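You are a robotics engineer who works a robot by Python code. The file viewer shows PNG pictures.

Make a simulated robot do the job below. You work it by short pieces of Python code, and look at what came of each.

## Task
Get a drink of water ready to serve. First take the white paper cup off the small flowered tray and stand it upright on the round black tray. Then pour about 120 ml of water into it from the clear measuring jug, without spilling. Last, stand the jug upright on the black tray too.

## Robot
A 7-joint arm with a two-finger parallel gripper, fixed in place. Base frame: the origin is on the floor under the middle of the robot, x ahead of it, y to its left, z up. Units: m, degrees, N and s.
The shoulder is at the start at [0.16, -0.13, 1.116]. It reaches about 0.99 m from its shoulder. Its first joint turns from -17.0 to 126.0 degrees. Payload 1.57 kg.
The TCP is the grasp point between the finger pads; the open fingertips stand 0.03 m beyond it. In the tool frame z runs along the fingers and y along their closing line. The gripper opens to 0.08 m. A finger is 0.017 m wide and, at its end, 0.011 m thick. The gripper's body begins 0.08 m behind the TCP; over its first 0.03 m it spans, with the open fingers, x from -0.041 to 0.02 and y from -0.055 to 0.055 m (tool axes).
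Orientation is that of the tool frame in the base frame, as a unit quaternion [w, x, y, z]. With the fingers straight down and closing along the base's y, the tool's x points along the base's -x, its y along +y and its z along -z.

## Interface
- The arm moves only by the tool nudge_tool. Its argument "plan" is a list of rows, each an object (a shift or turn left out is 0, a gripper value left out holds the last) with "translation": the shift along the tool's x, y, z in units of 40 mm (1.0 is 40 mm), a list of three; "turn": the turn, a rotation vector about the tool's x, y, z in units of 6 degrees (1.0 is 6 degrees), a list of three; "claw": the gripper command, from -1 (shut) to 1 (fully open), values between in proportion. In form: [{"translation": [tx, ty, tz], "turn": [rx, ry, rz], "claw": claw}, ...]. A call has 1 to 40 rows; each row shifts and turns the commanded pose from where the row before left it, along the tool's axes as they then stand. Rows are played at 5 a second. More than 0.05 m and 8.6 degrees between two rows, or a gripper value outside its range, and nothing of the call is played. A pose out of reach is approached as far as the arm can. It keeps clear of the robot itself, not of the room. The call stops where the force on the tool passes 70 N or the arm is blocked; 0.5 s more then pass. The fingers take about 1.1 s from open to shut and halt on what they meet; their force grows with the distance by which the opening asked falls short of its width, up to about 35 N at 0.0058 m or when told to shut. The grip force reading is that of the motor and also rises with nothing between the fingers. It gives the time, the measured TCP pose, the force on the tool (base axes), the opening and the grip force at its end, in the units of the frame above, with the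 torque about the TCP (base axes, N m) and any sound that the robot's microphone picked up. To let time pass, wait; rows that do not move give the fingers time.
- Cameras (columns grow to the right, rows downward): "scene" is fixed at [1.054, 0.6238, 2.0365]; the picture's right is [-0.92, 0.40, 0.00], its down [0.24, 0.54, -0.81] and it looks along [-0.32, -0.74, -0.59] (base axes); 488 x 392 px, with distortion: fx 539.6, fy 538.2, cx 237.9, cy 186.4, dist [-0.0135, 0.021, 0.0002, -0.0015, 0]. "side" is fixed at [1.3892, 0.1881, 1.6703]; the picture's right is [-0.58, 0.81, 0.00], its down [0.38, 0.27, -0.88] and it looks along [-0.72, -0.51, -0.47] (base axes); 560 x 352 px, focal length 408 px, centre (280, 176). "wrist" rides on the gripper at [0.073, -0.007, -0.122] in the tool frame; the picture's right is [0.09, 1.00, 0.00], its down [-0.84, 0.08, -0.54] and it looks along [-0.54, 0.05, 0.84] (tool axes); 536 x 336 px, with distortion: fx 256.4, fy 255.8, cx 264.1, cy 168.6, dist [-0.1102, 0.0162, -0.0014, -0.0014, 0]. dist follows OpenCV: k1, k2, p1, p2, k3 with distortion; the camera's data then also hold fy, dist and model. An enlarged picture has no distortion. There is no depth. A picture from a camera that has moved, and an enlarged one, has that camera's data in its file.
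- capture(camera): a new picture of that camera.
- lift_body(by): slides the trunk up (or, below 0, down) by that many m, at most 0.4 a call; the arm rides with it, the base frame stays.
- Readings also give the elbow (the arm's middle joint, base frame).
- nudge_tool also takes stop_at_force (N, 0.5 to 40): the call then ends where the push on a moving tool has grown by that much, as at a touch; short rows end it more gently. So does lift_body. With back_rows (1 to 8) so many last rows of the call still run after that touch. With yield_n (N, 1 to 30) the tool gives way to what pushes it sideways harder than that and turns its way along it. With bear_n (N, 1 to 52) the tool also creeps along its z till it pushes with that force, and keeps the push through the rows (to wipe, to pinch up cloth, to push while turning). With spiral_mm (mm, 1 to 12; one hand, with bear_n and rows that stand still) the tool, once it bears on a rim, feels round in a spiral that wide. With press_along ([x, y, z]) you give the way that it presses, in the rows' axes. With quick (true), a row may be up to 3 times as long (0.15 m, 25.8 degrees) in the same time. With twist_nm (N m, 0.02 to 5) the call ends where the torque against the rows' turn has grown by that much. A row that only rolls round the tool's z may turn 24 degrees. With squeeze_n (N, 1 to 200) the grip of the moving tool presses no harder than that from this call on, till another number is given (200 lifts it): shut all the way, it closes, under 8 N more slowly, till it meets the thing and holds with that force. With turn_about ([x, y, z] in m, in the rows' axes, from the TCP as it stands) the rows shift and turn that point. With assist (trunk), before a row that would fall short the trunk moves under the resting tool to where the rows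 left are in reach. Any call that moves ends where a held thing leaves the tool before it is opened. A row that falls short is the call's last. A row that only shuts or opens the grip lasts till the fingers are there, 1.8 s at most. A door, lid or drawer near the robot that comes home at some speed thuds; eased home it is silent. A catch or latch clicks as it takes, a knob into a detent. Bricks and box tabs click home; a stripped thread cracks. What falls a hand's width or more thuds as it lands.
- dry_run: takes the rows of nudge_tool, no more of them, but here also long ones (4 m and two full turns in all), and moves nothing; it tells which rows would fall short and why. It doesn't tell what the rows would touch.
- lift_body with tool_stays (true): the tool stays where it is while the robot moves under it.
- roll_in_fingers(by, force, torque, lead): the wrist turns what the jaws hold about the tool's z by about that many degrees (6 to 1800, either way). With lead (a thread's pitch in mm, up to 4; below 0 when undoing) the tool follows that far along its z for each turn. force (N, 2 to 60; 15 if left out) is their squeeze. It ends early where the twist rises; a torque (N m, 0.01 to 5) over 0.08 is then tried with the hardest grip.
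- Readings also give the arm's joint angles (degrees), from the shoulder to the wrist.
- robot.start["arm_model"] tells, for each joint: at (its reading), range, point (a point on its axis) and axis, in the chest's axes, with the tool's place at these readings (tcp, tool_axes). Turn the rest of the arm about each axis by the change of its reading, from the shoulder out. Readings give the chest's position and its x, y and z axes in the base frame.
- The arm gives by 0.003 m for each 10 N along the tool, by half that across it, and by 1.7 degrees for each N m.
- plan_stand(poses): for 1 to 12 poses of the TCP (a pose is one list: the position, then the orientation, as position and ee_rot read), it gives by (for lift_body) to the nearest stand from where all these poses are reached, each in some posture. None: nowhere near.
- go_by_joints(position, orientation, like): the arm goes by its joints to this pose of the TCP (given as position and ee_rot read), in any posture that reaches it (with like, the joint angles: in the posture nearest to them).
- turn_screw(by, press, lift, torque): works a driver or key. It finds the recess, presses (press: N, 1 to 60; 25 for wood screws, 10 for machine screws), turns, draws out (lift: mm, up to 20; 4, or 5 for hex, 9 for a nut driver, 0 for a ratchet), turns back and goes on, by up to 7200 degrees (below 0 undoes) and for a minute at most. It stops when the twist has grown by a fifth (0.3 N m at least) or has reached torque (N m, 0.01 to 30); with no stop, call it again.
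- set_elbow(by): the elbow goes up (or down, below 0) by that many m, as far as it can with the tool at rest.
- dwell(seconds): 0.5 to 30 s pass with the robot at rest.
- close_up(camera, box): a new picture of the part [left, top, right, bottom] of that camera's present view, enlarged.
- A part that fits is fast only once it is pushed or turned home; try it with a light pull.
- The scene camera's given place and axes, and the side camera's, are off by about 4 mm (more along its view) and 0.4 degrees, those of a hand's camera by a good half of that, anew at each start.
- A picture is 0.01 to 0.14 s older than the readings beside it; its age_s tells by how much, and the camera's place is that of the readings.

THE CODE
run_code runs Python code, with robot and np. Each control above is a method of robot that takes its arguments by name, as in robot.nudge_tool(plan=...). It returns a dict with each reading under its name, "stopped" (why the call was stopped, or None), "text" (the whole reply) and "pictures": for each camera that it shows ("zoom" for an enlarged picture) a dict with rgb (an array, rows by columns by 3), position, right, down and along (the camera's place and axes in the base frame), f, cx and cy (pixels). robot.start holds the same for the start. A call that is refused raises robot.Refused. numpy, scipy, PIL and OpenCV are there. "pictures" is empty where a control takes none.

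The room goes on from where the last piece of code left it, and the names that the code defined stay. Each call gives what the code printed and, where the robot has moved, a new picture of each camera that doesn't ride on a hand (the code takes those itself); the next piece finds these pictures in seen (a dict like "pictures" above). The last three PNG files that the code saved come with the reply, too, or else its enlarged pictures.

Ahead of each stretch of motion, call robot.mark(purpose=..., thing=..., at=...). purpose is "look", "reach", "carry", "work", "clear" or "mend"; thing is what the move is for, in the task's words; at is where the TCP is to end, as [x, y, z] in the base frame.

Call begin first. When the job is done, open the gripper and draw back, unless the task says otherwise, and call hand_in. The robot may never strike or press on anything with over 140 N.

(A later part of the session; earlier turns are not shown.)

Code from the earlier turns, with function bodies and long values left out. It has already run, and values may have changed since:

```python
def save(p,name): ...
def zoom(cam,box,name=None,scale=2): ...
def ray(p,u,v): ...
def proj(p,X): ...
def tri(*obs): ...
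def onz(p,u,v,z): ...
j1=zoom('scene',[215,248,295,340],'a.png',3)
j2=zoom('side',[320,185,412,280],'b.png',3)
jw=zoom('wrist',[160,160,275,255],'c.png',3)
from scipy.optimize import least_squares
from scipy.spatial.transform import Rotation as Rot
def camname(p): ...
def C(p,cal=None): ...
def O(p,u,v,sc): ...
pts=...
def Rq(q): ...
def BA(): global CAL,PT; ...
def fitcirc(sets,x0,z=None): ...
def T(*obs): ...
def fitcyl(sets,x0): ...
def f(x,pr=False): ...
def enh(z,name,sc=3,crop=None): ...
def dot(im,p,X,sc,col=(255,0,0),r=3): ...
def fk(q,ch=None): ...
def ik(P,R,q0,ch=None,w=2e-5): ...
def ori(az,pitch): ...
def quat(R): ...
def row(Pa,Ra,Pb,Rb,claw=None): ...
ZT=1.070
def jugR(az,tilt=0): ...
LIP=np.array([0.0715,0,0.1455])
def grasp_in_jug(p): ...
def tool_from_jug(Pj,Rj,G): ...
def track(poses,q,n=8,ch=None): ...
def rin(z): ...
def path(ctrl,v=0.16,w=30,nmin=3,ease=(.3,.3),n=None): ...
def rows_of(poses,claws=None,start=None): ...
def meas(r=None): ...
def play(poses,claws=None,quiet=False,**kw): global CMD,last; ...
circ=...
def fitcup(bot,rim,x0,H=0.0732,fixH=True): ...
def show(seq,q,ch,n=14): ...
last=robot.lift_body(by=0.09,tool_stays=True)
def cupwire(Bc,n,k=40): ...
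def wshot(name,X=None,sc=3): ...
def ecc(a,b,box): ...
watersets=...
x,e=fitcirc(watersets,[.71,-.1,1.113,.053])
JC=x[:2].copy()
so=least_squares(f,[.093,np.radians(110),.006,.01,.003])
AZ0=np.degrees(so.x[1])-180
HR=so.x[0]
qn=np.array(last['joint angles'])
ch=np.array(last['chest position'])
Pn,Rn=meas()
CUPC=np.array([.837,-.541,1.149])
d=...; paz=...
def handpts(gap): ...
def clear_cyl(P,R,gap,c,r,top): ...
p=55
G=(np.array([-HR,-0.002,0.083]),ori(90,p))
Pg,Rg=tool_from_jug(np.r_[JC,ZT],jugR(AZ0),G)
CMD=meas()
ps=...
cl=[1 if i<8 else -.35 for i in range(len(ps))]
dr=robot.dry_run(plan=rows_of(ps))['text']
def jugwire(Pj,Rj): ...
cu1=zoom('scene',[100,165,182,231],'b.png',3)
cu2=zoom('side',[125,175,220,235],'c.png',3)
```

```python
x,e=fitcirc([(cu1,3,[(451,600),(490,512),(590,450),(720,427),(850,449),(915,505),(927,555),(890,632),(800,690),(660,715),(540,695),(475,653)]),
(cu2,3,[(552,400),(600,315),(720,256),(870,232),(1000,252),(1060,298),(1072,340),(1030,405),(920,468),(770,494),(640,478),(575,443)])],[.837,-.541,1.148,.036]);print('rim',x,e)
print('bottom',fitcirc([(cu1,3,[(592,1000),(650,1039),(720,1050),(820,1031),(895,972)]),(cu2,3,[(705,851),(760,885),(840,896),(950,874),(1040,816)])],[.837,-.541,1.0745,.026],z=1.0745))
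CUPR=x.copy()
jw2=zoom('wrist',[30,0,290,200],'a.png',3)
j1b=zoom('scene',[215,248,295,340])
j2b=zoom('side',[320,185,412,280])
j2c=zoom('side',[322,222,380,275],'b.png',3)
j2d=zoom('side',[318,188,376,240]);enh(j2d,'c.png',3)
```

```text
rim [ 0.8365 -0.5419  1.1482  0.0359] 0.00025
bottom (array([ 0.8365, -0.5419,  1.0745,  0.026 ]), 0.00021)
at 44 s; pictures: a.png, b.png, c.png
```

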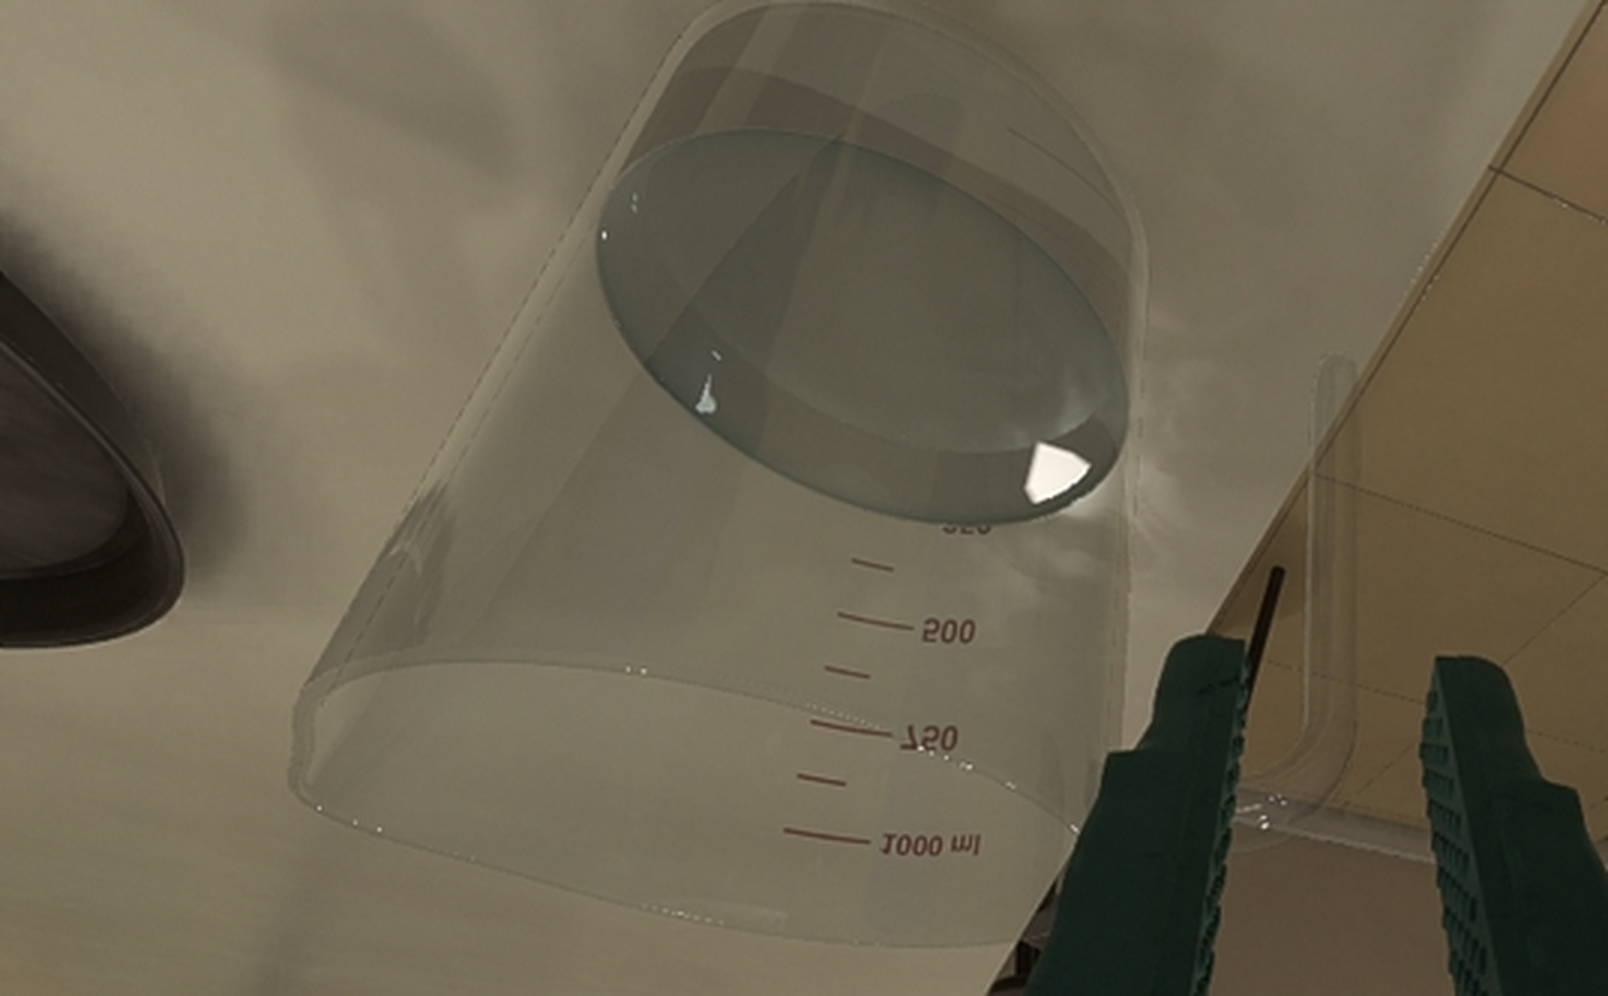

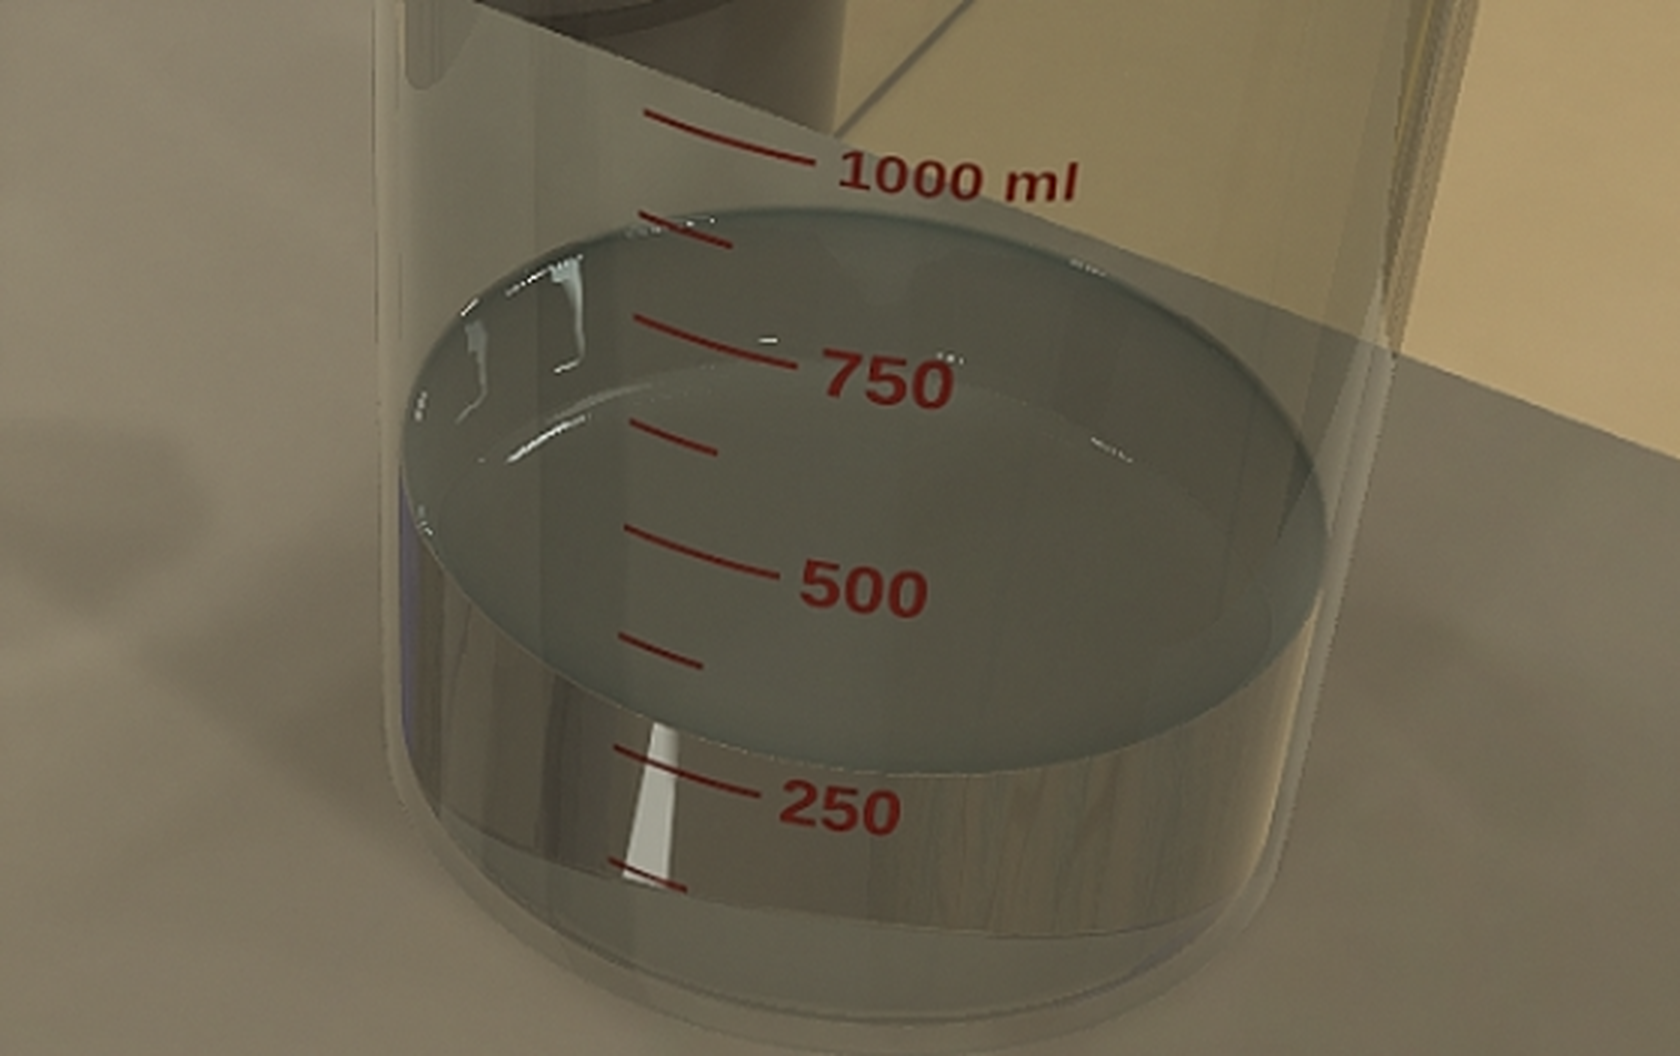

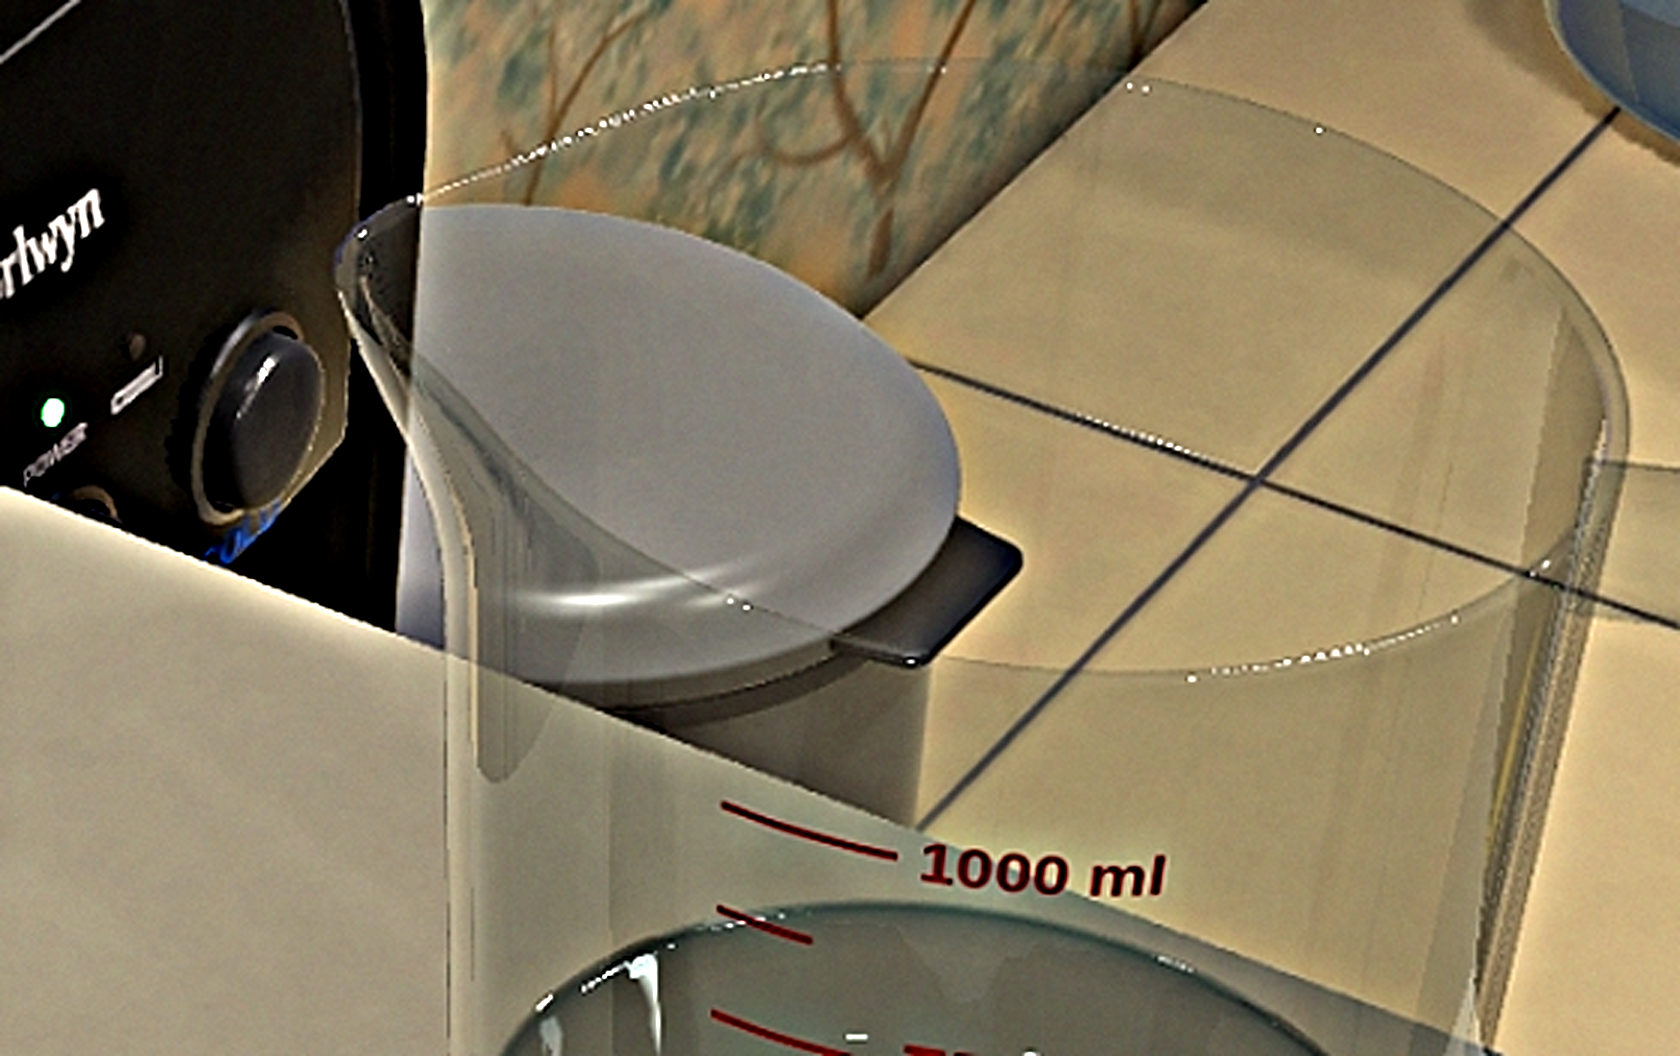

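```python
for k,a,b in (('m1000r',(870,842),(815,162)),('m1000l',(784,829),(644,112)),('m750r',(891,735),(797,367)),('m750l',(811,721),(634,317)),('m500r',(913,628),(779,577)),('m500l',(838,614),(624,527))):
    pts[k]+=[O(jw2,*a,3),O(j2c,*b,3)]
pts['m250r'].append(O(j2c,760,795,3))
BA()
ws2=watersets+[(jw2,3,[(597,250),(620,176),(750,128),(900,156),(1030,238),(1110,340),(1128,420),(1080,500),(980,524),(850,501),(720,437),(630,345)]),(j2c,3,[(401,450),(450,325),(600,241),(810,206),(1050,247),(1250,378),(1327,540),(1250,680),(1100,752),(920,773),(700,737),(500,627)])]
x,e=fitcirc(ws2,[.71,-.1,1.113,.053]);print('water',x,e); JC=x[:2].copy(); ZW0=x[2]; V0=250+(ZW0-PT['m250r'][2])*7980; print('V0',V0)
x,e=fitcirc([(j1,3,[(721,79),(804,94),(838,114),(979,443),(931,499),(850,550),(674,590),(598,586),(515,563)]),
 (j2d,3,[(820,68),(700,94),(1137,88),(1319,130),(1605,430),(1545,566),(1340,654),(1192,679),(740,604)]),
 (jw2,3,[(635,670),(850,718),(965,765),(1011,786),(1075,829),(865,943),(680,913)])],[.71,-.1,1.23,.063]);print('rim',x,e); ZR=x[2]
Rj0=jugR(AZ0);Pj0=np.r_[JC,ZT]
for p_,L in ((jw2,[(293,730),(289,780),(298,797),(319,808),(355,823),(379,829)]),(j1,[(322,170),(335,130),(355,103),(374,99),(408,90),(440,77)]),(j2d,[(416,199),(362,234),(335,270)])):
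    print(np.array([Rj0.T@(onz(C(p_),*O(p_,u,v,3)[1:],ZR)-Pj0) for u,v in L])[:,:2].round(4).tolist())
MK={k:Rj0.T@(PT[k]-Pj0) for k in PT if k[0]=='m'}
CUPR=fitcirc([(cu1,3,[(451,600),(490,512),(590,450),(720,427),(850,449),(915,505),(927,555),(890,632),(800,690),(660,715),(540,695),(475,653)]),
(cu2,3,[(552,400),(600,315),(720,256),(870,232),(1000,252),(1060,298),(1072,340),(1030,405),(920,468),(770,494),(640,478),(575,443)])],[.837,-.541,1.148,.036])[0];print(CUPR)
robot.mark(purpose='reach',thing='clear measuring jug',at=[float(v) for v in Pg])
r=play(path([CMD,(Pg,Rg)],v=.07))
w17=wshot('a.png',jugwire(Pj0,Rj0),2)
if np.linalg.norm(meas()[0]-Pg)<.003 and not r['stopped'] and np.linalg.norm(r['force'])<2.5:
    r=play([CMD],[-1],squeeze_n=200)
w18=wshot('b.png',jugwire(Pj0,Rj0),2)
j2e=zoom('side',[320,185,412,280],'c.png',3)
```

```text
{'scene': array([ 0.0004, -0.0021,  0.0008, -0.0067,  0.0006,  0.002 ]), 'side': array([-0.0002, -0.0025,  0.0021, -0.0003, -0.0002, -0.0012]), 'wrist': array([-0.0003,  0.0012, -0.0026, -0.0064, -0.001 ,  0.0055])} [0.008  0.0011 0.0292] rms 0.5346661024062936 2.1355445351812885
m1000r [ 0.7675 -0.0872  1.1946] [0.0007 0.0003 0.0006]
m750r [ 0.7658 -0.0877  1.1681] [0.0007 0.0003 0.0006]
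m500r [ 0.7641 -0.0881  1.1399] [0.0007 0.0003 0.0006]
m250r [ 0.762  -0.0888  1.1095] [0.0009 0.0006 0.001 ]
m1000l [ 0.7694 -0.1051  1.1944] [0.0007 0.0003 0.0006]
m750l [ 0.7678 -0.1051  1.168 ] [0.0007 0.0003 0.0006]
m500l [ 0.7661 -0.1049  1.1399] [0.0007 0.0003 0.0006]
corner [0.6015 0.0011 1.0716] [0.0006 0.0004 0.0009]
far [ 0.602  -0.9463  1.0715] [0.0009 0.0016 0.001 ]
sock [ 0.463  -0.9412  1.3965] [0.0012 0.0019 0.0009]
sock2 [ 0.4719 -0.9418  1.3744] [0.0012 0.0019 0.001 ]
plug [ 0.336  -0.9206  1.3894] [0.0013 0.0019 0.0011]
hole [ 0.6386 -0.9495  1.4142] [0.001  0.0019 0.0008]
green [ 0.7762 -0.7383  1.0748] [0.0006 0.0007 0.0007]
brown [ 0.9223 -0.8167  1.0748] [0.0009 0.0019 0.0013]
pink [ 0.9426 -0.7581  1.0755] [0.0007 0.0006 0.0005]
leaf [ 0.8923 -0.7517  1.0749] [0.0007 0.0006 0.0006]
sp1 [ 0.733  -0.5069  1.0756] [0.0006 0.0005 0.0007]
sp2 [ 0.821  -0.5289  1.0757] [0.0006 0.0006 0.0007]
sp3 [ 0.8961 -0.391   1.076 ] [0.0008 0.0008 0.0007]
sp4 [ 0.8794 -0.3377  1.076 ] [0.0008 0.0007 0.0007]
sp5 [ 0.7631 -0.5783  1.0759] [0.0006 0.0006 0.0007]
water [ 0.7106 -0.1031  1.1123  0.0502] 0.00052
V0 272.5936916577067
rim [ 0.7112 -0.1028  1.2178  0.0587] 0.00079
[[0.0511, -0.0326], [0.0666, -0.013], [0.0709, -0.0056], [0.071, -0.0011], [0.0697, 0.0052], [0.0672, 0.0074]]
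[[0.0632, 0.0176], [0.0689, 0.0096], [0.0715, 0.0027], [0.0701, -0.0003], [0.0677, -0.006], [0.0664, -0.0122]]
[[0.0658, -0.0111], [0.0699, -0.0026], [0.0712, 0.0053]]
[ 0.8364 -0.5413  1.1494  0.0358]
time: 47.2
position: [0.6781, -0.014, 1.1527]
ee_rot: [0.298, -0.157, 0.94, 0.049]
force: [-0.6, -0.4, 0.4]
wrist_torque: [0.02, -0.01, 0.0]
grip_width: 0.0263
grasp_force: 0.0
joint angles: [6.4, 15.6, 19.3, 125.1, -3.7, 5.4, -4.9]
elbow: [0.3018, -0.1322, 1.5825]
joints allow a turn about the tool's z of: [230.0, -230.0]
trunk travel left (down, up): [-0.781, 0.009]
chest position: [0.1608, -0.0002, 1.205]
chest axes: [[1.0, 0.0, -0.0005], [0.0, 1.0, -0.0002], [0.0005, 0.0002, 1.0]]
err mm [ 1.1  0.5 -0.3] deg [-0.02 -0.18 -0.16]
time: 47.8
position: [0.6769, -0.0166, 1.1543]
ee_rot: [0.299, -0.161, 0.94, 0.043]
force: [1.3, 0.8, 3.0]
mean force: [0.01, 0.23, 1.32]
wrist_torque: [-0.48, -0.18, 0.03]
grip_width: 0.0097
grasp_force: 35.0
joint angles: [4.6, 15.2, 17.4, 125.1, -4.4, 5.4, -4.5]
elbow: [0.3015, -0.1291, 1.5863]
joints allow a turn about the tool's z of: [230.0, -230.0]
trunk travel left (down, up): [-0.781, 0.009]
chest position: [0.1607, -0.0001, 1.2051]
chest axes: [[1.0, 0.0, -0.0004], [0.0, 1.0, -0.0003], [0.0004, 0.0003, 1.0]]
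err mm [-0.1 -2.1  1.3] deg [-0.79 -0.42  0.06]
at 48 s; pictures: scene, side, a.png, b.png, c.png
```

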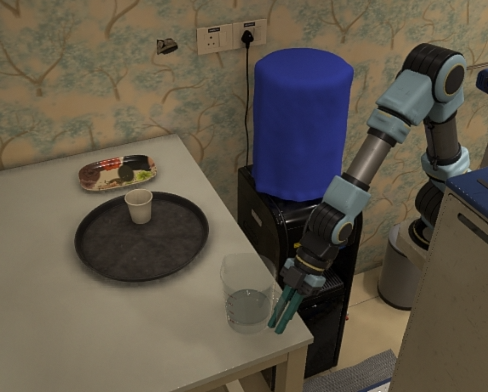

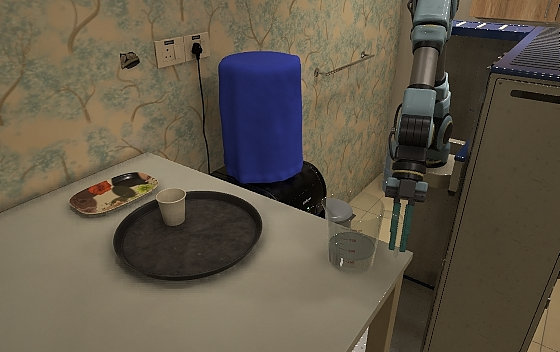

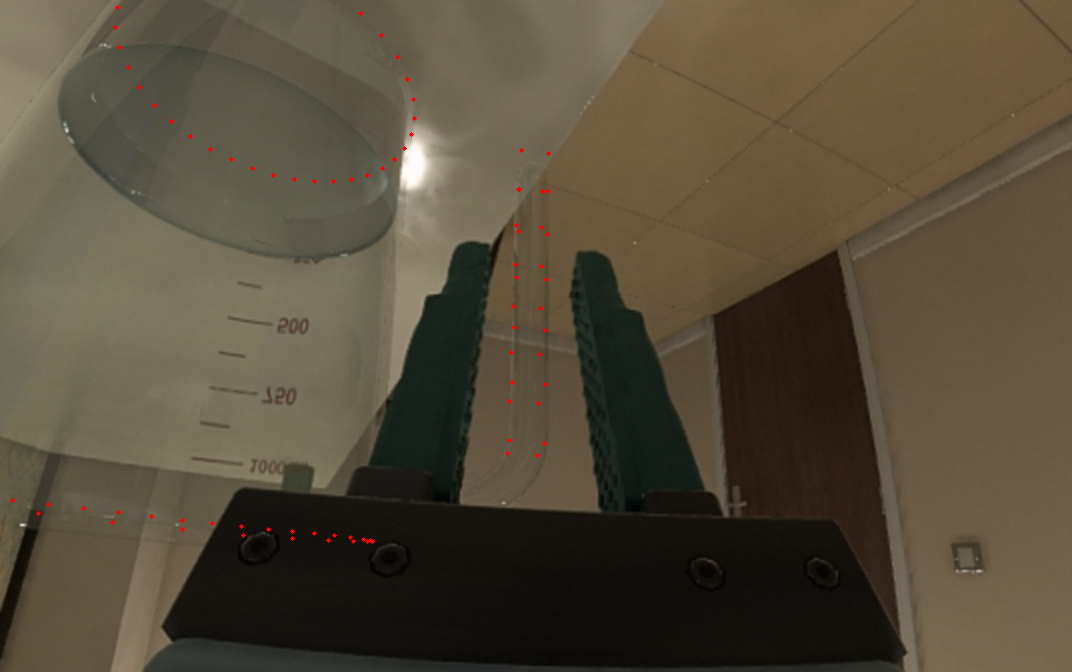

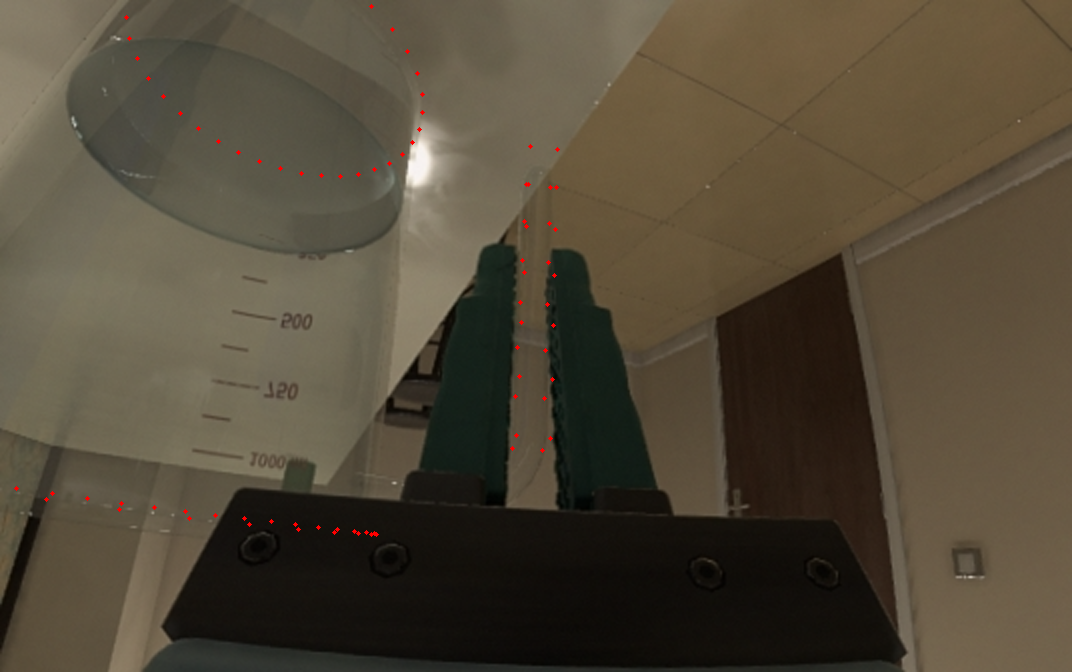

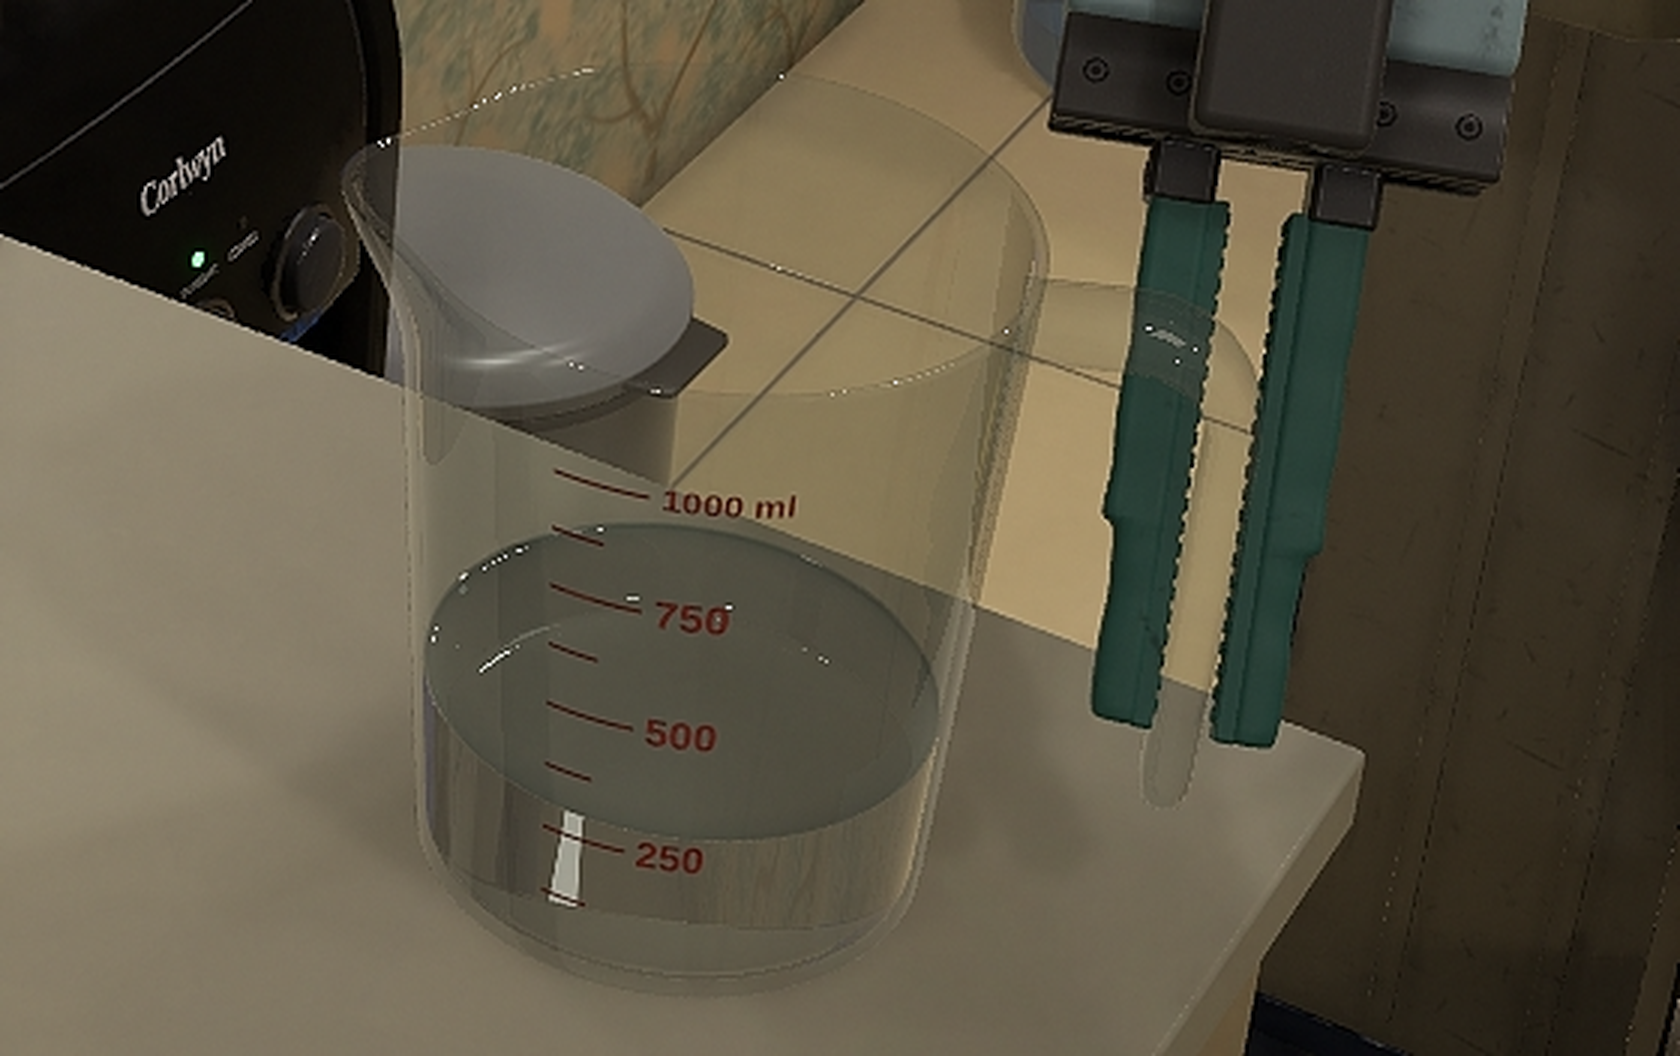

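```python
ZT=1.0715; Pj0=np.r_[JC,ZT]; MK={k:Rj0.T@(PT[k]-Pj0) for k in PT if k[0]=='m'}; LIP=np.array([.0705,0,.146])
def fitjug(obs,Pj,Rj,sp=.004,sr=.06):
    def f_(x):
        R=Rot.from_rotvec(x[3:]).as_matrix()@Rj; g=np.array([-HR,0,.082]); P=Pj+Rj@g+x[:3]-R@g; r=list(x[:3]/sp)+list(x[3:]/sr)
        for k,(p,u,v) in obs:
            X=P+R@MK[k]; q=C(p); r+=list((proj(q,X)[0]-[u,v])/p['f']*np.linalg.norm(X-q['position'])/.0005)
        return r
    so=least_squares(f_,np.zeros(6),x_scale=.01);x=so.x
    R=Rot.from_rotvec(x[3:]).as_matrix()@Rj; g=np.array([-HR,0,.082]); P=Pj+Rj@g+x[:3]-R@g
    print('jug',P,Rot.from_matrix(R).as_euler('ZYX',degrees=True).round(2),'shift',x[:3],'rms',np.sqrt(np.mean(so.fun**2)).round(2))
    return P,R
Rjn=jugR(AZ0,1.5); g=np.array([-HR,-.001,.0815]); G=(g,Rjn.T@Rg)
Pl,Rl=tool_from_jug(Pj0+[.004,-.008,.03],jugR(AZ0-1,-.7),G)
robot.mark(purpose='carry',thing='clear measuring jug',at=[float(v) for v in Pl])
r=play(path([CMD,(Pg+[0,0,.018],Rl),(Pl,Rl)],v=.04))
w19=wshot('a.png',None,3)
j2e=zoom('side',[320,170,412,270],'b.png',3)
j1e=zoom('scene',[205,230,300,335],'c.png',3)
print(ecc(w18,w19,(90,130,170,222)))
```

```text
time: 49.8
position: [0.683, -0.0205, 1.1814]
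ee_rot: [0.298, -0.156, 0.941, 0.029]
force: [0.4, 0.8, -4.3]
wrist_torque: [0.32, 0.11, -0.02]
grip_width: 0.0098
grasp_force: 34.9
joint angles: [2.3, 12.8, 14.7, 122.4, -4.9, 10.4, -3.2]
elbow: [0.2865, -0.1255, 1.5912]
joints allow a turn about the tool's z of: [200.0, -230.0]
trunk travel left (down, up): [-0.781, 0.009]
chest position: [0.1609, -0.0003, 1.205]
chest axes: [[1.0, 0.0, -0.0006], [0.0, 1.0, -0.0002], [0.0006, 0.0002, 1.0]]
err mm [-0.9 -0.2 -0.4] deg [-0.07  0.2   0.03]
(0.7561411925838107, array([[ 0.9753, -0.0136,  2.8028],
       [ 0.0185,  0.9963, -2.1219]], dtype=float32))
at 50 s; pictures: scene, side, a.png, b.png, c.png
```

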